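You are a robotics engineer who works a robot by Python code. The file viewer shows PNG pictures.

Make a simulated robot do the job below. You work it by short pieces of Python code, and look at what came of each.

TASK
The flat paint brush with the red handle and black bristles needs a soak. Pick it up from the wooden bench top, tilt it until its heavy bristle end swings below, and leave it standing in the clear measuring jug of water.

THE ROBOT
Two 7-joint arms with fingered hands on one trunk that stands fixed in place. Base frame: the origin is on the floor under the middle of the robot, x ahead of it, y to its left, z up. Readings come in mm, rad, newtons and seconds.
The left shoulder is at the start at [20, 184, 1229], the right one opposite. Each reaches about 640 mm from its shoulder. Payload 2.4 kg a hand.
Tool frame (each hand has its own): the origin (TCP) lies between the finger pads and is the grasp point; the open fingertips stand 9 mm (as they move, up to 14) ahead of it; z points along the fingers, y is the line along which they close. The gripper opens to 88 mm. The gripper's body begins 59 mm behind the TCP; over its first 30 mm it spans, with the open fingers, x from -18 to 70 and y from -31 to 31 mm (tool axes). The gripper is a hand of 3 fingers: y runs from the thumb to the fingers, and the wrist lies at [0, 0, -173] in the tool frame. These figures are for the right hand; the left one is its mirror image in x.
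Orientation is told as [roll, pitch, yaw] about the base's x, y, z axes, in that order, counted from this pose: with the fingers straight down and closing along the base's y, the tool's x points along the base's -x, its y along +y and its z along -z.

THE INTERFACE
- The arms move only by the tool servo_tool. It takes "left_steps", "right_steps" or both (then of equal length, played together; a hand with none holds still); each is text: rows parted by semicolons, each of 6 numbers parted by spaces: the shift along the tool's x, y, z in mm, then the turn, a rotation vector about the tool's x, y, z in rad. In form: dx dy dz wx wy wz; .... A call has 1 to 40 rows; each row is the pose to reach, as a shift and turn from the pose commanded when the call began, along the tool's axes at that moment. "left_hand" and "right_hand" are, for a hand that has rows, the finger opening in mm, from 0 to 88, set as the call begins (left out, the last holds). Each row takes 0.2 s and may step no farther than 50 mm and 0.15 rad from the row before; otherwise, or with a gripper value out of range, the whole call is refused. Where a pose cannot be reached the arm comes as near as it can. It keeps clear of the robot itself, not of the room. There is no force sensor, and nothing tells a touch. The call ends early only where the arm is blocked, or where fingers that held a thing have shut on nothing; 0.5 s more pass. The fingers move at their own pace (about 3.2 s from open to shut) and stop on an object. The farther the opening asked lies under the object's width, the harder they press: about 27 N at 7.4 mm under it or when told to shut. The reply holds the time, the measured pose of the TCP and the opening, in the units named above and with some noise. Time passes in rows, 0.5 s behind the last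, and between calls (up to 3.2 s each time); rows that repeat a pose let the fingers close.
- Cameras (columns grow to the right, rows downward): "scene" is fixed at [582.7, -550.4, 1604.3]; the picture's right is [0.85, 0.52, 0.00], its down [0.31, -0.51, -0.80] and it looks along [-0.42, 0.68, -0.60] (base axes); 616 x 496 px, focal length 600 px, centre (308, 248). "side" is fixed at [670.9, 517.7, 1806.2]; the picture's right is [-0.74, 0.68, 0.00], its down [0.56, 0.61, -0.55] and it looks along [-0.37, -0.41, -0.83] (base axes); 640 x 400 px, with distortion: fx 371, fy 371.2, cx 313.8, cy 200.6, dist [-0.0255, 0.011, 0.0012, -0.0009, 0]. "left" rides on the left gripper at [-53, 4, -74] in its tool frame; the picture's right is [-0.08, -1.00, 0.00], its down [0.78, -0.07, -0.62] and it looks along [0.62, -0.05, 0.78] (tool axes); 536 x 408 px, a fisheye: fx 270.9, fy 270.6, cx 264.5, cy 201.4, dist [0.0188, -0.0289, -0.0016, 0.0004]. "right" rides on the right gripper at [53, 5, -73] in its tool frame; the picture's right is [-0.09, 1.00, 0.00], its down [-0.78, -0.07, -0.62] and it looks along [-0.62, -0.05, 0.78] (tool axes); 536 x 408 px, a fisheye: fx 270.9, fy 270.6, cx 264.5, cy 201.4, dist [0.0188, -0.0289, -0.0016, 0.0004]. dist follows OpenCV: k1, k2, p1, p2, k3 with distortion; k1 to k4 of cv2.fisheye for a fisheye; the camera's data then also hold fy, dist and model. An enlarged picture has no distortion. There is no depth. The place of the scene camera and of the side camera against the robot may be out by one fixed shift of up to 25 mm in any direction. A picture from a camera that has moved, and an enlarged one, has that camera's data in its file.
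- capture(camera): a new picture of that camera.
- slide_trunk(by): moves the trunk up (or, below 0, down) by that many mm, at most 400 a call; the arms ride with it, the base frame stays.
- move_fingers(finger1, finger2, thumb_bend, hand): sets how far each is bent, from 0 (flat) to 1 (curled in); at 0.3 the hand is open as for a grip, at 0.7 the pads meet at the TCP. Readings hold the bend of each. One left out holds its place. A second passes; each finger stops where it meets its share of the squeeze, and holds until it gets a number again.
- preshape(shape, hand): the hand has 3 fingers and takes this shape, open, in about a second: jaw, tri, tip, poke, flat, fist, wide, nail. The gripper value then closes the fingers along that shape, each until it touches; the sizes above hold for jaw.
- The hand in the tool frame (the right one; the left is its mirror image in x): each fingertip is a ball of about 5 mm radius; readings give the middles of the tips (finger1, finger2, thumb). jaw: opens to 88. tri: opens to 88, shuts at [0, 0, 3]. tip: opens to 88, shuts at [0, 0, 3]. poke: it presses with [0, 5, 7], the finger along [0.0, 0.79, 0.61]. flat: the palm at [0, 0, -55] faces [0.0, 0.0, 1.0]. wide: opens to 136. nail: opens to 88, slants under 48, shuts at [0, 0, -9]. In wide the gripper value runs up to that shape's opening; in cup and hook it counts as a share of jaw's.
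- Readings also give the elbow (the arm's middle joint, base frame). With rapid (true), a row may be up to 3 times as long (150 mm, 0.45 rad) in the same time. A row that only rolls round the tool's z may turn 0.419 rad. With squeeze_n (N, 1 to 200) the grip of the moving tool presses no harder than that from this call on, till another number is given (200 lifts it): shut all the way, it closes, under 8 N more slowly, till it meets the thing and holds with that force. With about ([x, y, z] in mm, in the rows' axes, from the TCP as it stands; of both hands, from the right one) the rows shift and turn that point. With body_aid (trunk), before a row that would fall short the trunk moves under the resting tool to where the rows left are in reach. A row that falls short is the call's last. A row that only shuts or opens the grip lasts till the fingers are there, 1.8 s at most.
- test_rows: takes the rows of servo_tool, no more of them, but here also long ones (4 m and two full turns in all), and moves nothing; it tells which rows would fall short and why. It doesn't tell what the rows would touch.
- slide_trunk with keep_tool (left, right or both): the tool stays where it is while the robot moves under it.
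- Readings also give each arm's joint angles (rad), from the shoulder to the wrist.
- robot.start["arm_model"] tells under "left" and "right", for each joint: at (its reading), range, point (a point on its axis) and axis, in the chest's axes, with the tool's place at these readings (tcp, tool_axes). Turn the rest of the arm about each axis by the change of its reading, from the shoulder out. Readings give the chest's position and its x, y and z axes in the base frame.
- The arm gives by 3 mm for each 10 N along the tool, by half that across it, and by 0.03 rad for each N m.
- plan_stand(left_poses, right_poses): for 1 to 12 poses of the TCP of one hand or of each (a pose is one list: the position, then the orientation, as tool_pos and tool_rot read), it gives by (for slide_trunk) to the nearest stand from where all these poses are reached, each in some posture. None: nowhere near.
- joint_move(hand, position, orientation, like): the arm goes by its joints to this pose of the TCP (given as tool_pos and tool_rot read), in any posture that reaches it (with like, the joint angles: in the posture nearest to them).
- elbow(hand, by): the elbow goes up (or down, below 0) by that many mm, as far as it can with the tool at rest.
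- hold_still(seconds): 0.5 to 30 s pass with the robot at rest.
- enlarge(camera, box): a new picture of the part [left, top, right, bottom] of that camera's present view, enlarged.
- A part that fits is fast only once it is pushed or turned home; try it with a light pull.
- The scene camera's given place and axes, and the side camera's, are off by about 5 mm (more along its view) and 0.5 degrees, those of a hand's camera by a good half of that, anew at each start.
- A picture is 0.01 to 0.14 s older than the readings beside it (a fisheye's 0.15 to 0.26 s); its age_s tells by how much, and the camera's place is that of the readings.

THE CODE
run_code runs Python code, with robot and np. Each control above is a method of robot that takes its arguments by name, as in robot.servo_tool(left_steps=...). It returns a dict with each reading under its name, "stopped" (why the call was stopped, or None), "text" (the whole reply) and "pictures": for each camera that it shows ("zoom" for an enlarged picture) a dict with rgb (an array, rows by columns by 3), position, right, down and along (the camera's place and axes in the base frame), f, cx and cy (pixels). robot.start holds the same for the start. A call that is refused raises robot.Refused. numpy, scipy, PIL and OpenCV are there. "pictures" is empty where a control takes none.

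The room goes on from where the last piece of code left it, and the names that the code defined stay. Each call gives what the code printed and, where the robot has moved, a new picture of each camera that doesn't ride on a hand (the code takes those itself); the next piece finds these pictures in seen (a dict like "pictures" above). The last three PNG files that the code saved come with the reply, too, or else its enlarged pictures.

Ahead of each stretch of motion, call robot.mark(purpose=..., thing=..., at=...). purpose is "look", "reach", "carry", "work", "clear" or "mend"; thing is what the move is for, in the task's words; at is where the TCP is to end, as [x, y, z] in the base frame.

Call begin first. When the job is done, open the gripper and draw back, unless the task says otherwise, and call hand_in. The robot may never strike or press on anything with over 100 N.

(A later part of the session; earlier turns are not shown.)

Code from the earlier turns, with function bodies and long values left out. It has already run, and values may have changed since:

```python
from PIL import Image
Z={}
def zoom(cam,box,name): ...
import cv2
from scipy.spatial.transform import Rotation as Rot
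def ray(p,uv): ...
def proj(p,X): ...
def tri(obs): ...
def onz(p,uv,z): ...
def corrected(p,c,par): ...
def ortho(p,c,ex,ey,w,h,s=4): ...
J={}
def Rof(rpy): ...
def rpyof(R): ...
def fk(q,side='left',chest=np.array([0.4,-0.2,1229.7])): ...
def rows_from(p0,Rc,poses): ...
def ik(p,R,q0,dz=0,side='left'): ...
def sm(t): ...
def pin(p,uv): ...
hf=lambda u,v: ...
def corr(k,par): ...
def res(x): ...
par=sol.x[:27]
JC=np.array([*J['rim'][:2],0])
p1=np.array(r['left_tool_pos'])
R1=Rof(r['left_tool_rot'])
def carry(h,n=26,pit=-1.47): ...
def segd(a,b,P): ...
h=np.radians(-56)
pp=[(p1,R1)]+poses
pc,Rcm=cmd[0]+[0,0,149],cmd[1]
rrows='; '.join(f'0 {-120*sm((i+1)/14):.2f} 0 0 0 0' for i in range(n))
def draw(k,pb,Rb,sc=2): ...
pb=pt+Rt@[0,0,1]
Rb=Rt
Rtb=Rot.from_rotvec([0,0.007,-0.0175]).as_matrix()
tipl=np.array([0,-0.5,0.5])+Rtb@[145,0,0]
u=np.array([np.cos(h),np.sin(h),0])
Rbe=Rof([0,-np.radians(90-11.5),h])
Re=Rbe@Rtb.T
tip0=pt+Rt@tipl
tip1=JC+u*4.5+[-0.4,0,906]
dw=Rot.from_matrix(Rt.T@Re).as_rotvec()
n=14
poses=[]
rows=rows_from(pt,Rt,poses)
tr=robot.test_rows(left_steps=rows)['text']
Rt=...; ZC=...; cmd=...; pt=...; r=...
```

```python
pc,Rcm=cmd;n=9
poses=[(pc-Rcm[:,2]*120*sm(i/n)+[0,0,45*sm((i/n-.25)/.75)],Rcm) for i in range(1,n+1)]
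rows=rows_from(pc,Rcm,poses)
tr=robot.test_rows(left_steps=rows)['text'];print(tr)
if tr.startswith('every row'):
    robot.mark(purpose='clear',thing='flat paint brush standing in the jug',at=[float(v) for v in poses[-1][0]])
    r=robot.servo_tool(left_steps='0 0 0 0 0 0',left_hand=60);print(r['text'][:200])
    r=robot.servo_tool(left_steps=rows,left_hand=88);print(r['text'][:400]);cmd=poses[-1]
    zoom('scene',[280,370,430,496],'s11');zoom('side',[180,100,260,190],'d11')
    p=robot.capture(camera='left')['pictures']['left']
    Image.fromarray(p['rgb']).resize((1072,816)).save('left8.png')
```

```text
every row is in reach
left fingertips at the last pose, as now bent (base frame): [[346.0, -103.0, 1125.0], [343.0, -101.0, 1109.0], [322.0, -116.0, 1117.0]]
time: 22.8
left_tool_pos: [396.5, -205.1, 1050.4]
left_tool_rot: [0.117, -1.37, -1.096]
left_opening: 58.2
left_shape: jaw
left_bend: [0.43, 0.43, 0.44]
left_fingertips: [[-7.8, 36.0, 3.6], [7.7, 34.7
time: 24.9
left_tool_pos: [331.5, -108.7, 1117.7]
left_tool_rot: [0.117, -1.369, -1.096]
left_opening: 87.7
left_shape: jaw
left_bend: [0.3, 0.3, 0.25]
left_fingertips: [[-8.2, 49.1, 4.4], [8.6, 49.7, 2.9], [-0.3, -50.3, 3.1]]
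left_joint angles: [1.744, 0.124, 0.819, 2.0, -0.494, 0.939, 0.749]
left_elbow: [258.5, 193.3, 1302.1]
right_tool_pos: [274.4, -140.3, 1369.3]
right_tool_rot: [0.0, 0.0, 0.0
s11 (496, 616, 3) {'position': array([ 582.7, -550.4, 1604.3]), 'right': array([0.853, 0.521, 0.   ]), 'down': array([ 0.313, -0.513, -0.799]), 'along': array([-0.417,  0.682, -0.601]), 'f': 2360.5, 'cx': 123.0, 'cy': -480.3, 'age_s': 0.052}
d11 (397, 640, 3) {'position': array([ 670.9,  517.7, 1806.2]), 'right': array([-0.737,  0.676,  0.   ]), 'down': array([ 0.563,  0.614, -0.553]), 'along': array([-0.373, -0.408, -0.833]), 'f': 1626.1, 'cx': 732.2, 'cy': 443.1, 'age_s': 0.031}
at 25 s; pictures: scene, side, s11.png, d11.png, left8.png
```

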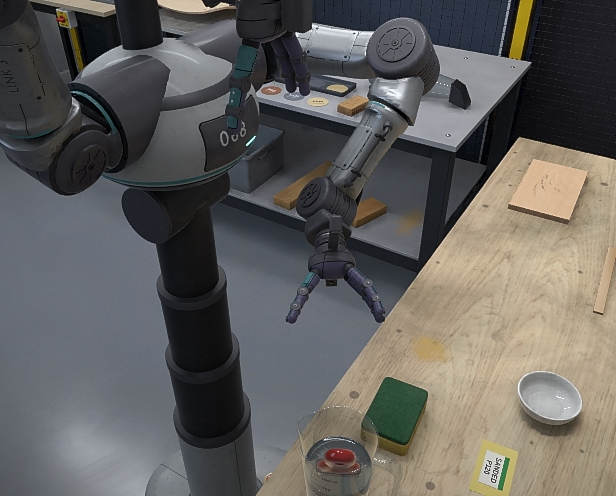

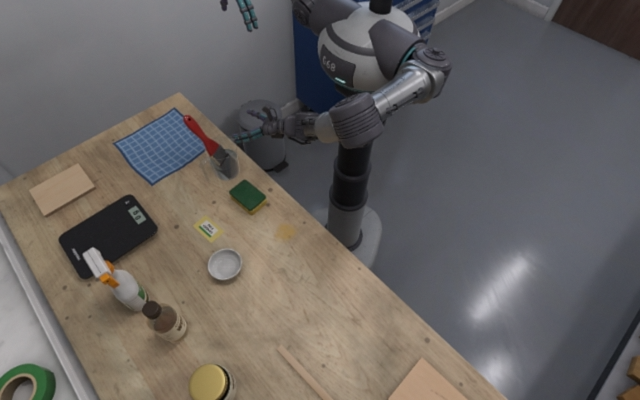

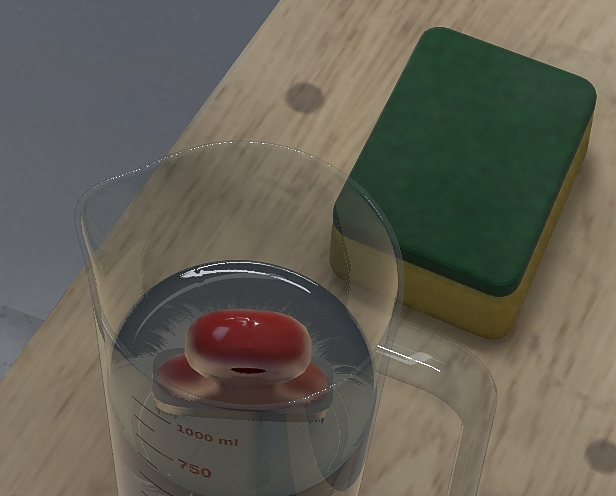

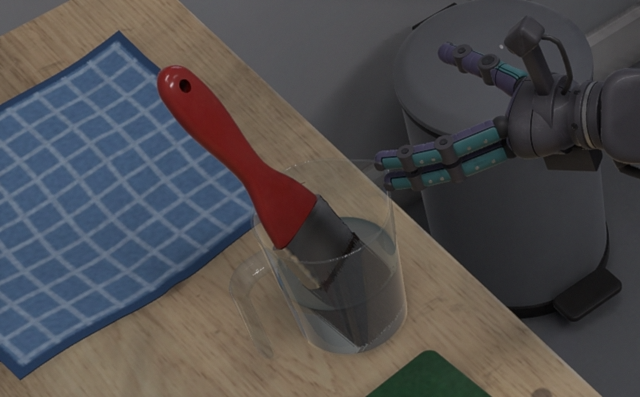

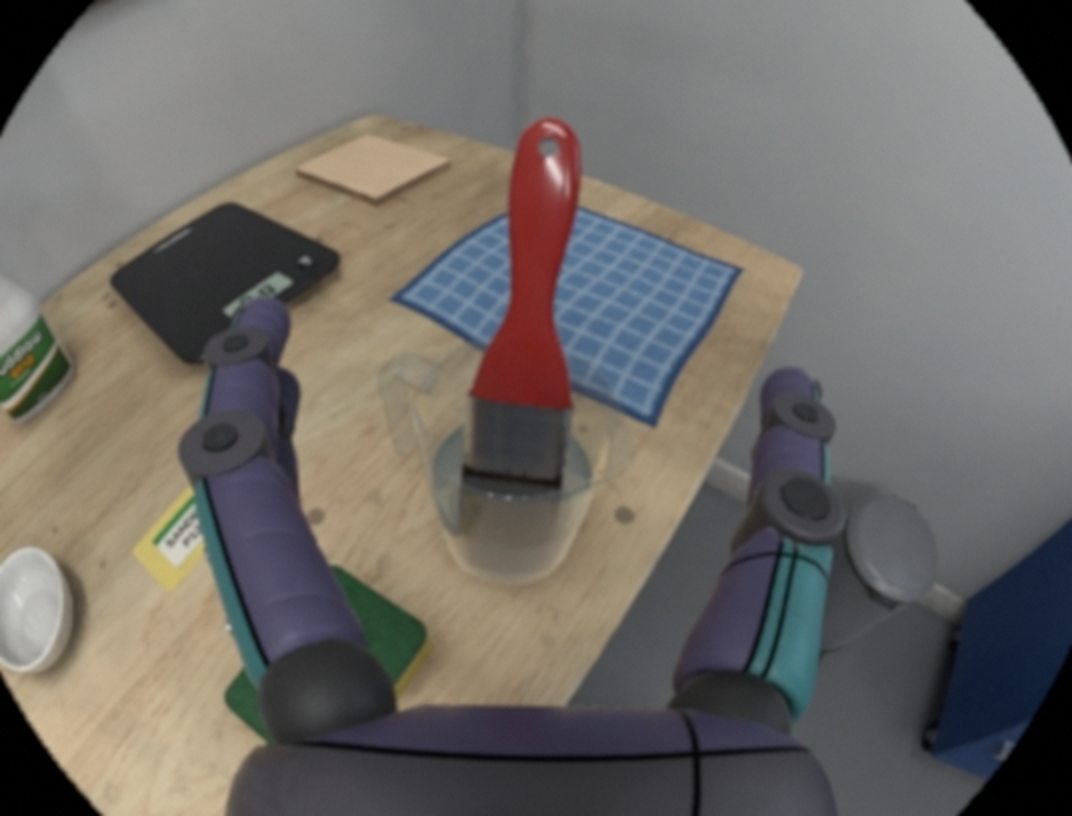

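```python
zoom('scene',[280,370,430,496],'s12');zoom('side',[180,100,260,190],'d12')
ZC={k:corr(k,par) for k in Z}
def red(k):
    a=Z[k]['rgb'].astype(int);m=(a[...,0]>2*a[...,1])&(a[...,0]>60);y,x=np.nonzero(m);return x.mean().round(1),y.mean().round(1),m.sum()
print([ (k,red(k)) for k in ['s11','s12','d11','d12']])
top,e1=tri({ 'a':0} ) if False else (None,None)
Z['_s']=ZC['s11'];Z['_d']=ZC['d11']
top,e1=tri({'_s':(248,337),'_d':(171,72)});fer,e2=tri({'_s':(243,382),'_d':(294,221)})
del Z['_s'],Z['_d']
d=(top-fer)/np.linalg.norm(top-fer)
print(top,e1,fer,e2,np.linalg.norm(top-fer),'lean',np.degrees(np.arccos(d[2])),'tip',fer-94.5*d)
```

```text
s12 (496, 616, 3) {'position': array([ 582.7, -550.4, 1604.3]), 'right': array([0.853, 0.521, 0.   ]), 'down': array([ 0.313, -0.513, -0.799]), 'along': array([-0.417,  0.682, -0.601]), 'f': 2360.5, 'cx': 123.0, 'cy': -480.3, 'age_s': 0.052}
d12 (397, 640, 3) {'position': array([ 670.9,  517.7, 1806.2]), 'right': array([-0.737,  0.676,  0.   ]), 'down': array([ 0.563,  0.614, -0.553]), 'along': array([-0.373, -0.408, -0.833]), 'f': 1626.1, 'cx': 732.2, 'cy': 443.1, 'age_s': 0.031}
[('s11', (np.float64(244.9), np.float64(338.1), np.int64(4601))), ('s12', (np.float64(244.9), np.float64(338.1), np.int64(4603))), ('d11', (np.float64(237.4), np.float64(155.2), np.int64(8178))), ('d12', (np.float64(237.4), np.float64(155.2), np.int64(8180)))]
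[ 415.982 -252.001 1098.218] [1.5, 1.5] [ 390.378 -199.88   988.759] [0.3, 0.3] 123.90896335091965 lean 27.94688884527759 tip [ 370.851 -160.13   905.279]
at 25 s; pictures: s12.png, d12.png
```

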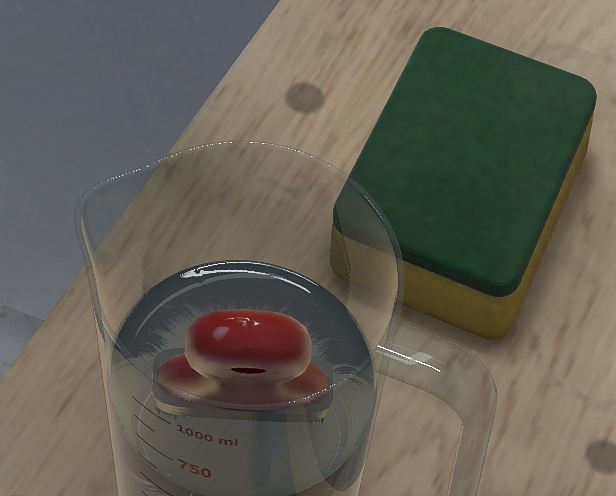

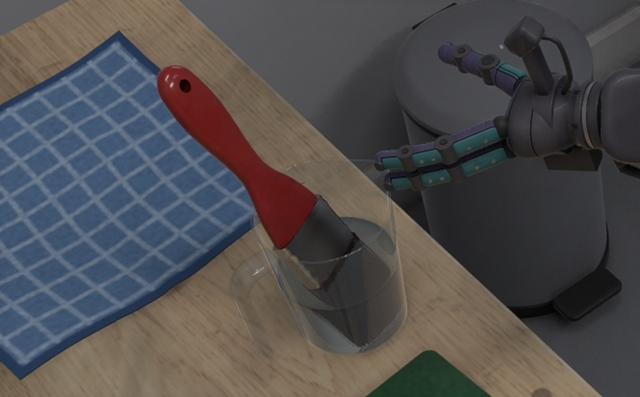

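```python
r=robot.hold_still(seconds=1.0)
zoom('scene',[280,370,430,496],'s13');zoom('side',[180,100,260,190],'d13')
print([ (k,red(k)) for k in ['s12','s13','d12','d13']])
```

```text
s13 (496, 616, 3) {'position': array([ 582.7, -550.4, 1604.3]), 'right': array([0.853, 0.521, 0.   ]), 'down': array([ 0.313, -0.513, -0.799]), 'along': array([-0.417,  0.682, -0.601]), 'f': 2360.5, 'cx': 123.0, 'cy': -480.3, 'age_s': 0.051}
d13 (397, 640, 3) {'position': array([ 670.9,  517.7, 1806.2]), 'right': array([-0.737,  0.676,  0.   ]), 'down': array([ 0.563,  0.614, -0.553]), 'along': array([-0.373, -0.408, -0.833]), 'f': 1626.1, 'cx': 732.2, 'cy': 443.1, 'age_s': 0.029}
[('s12', (np.float64(244.9), np.float64(338.1), np.int64(4603))), ('s13', (np.float64(244.9), np.float64(338.0), np.int64(4591))), ('d12', (np.float64(237.4), np.float64(155.2), np.int64(8180))), ('d13', (np.float64(237.4), np.float64(155.2), np.int64(8180)))]
at 26 s; pictures: scene, side, s13.png, d13.png
```

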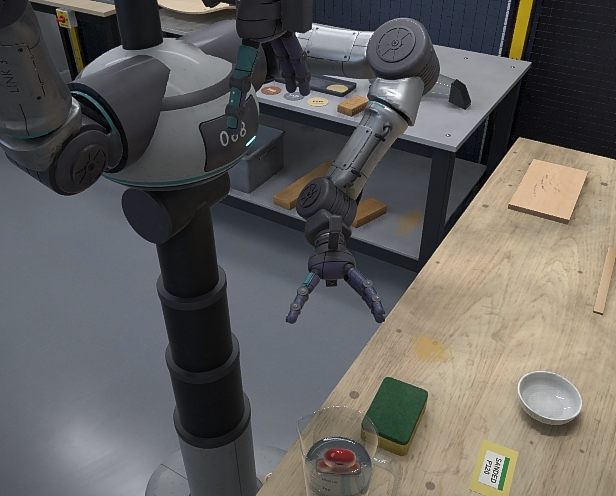

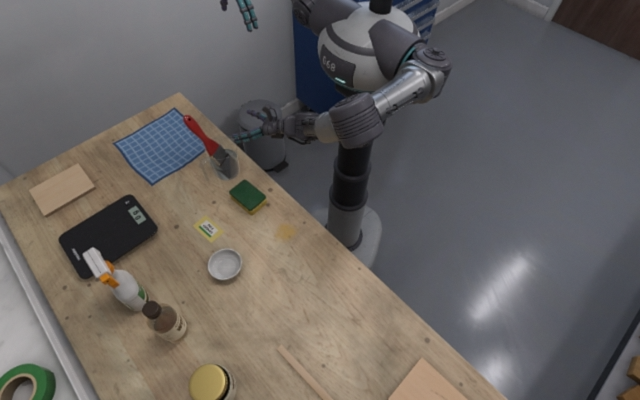

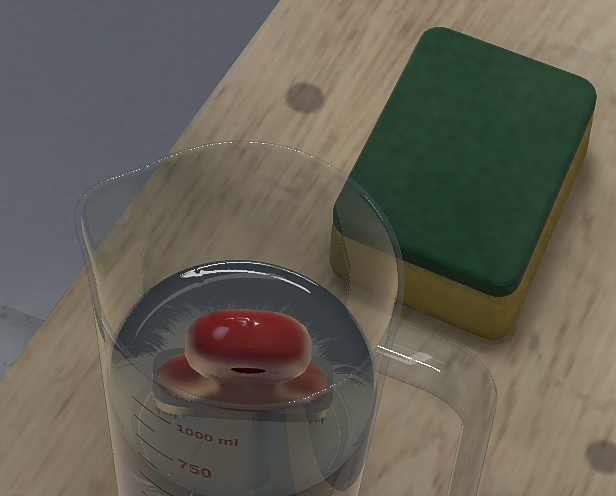

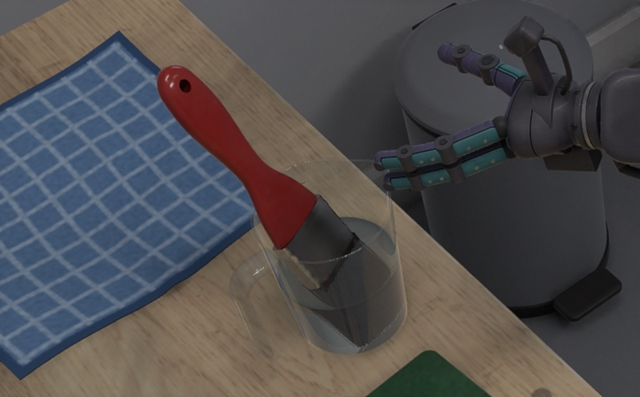

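Request:
hand_in()

```text
Handed in.
```

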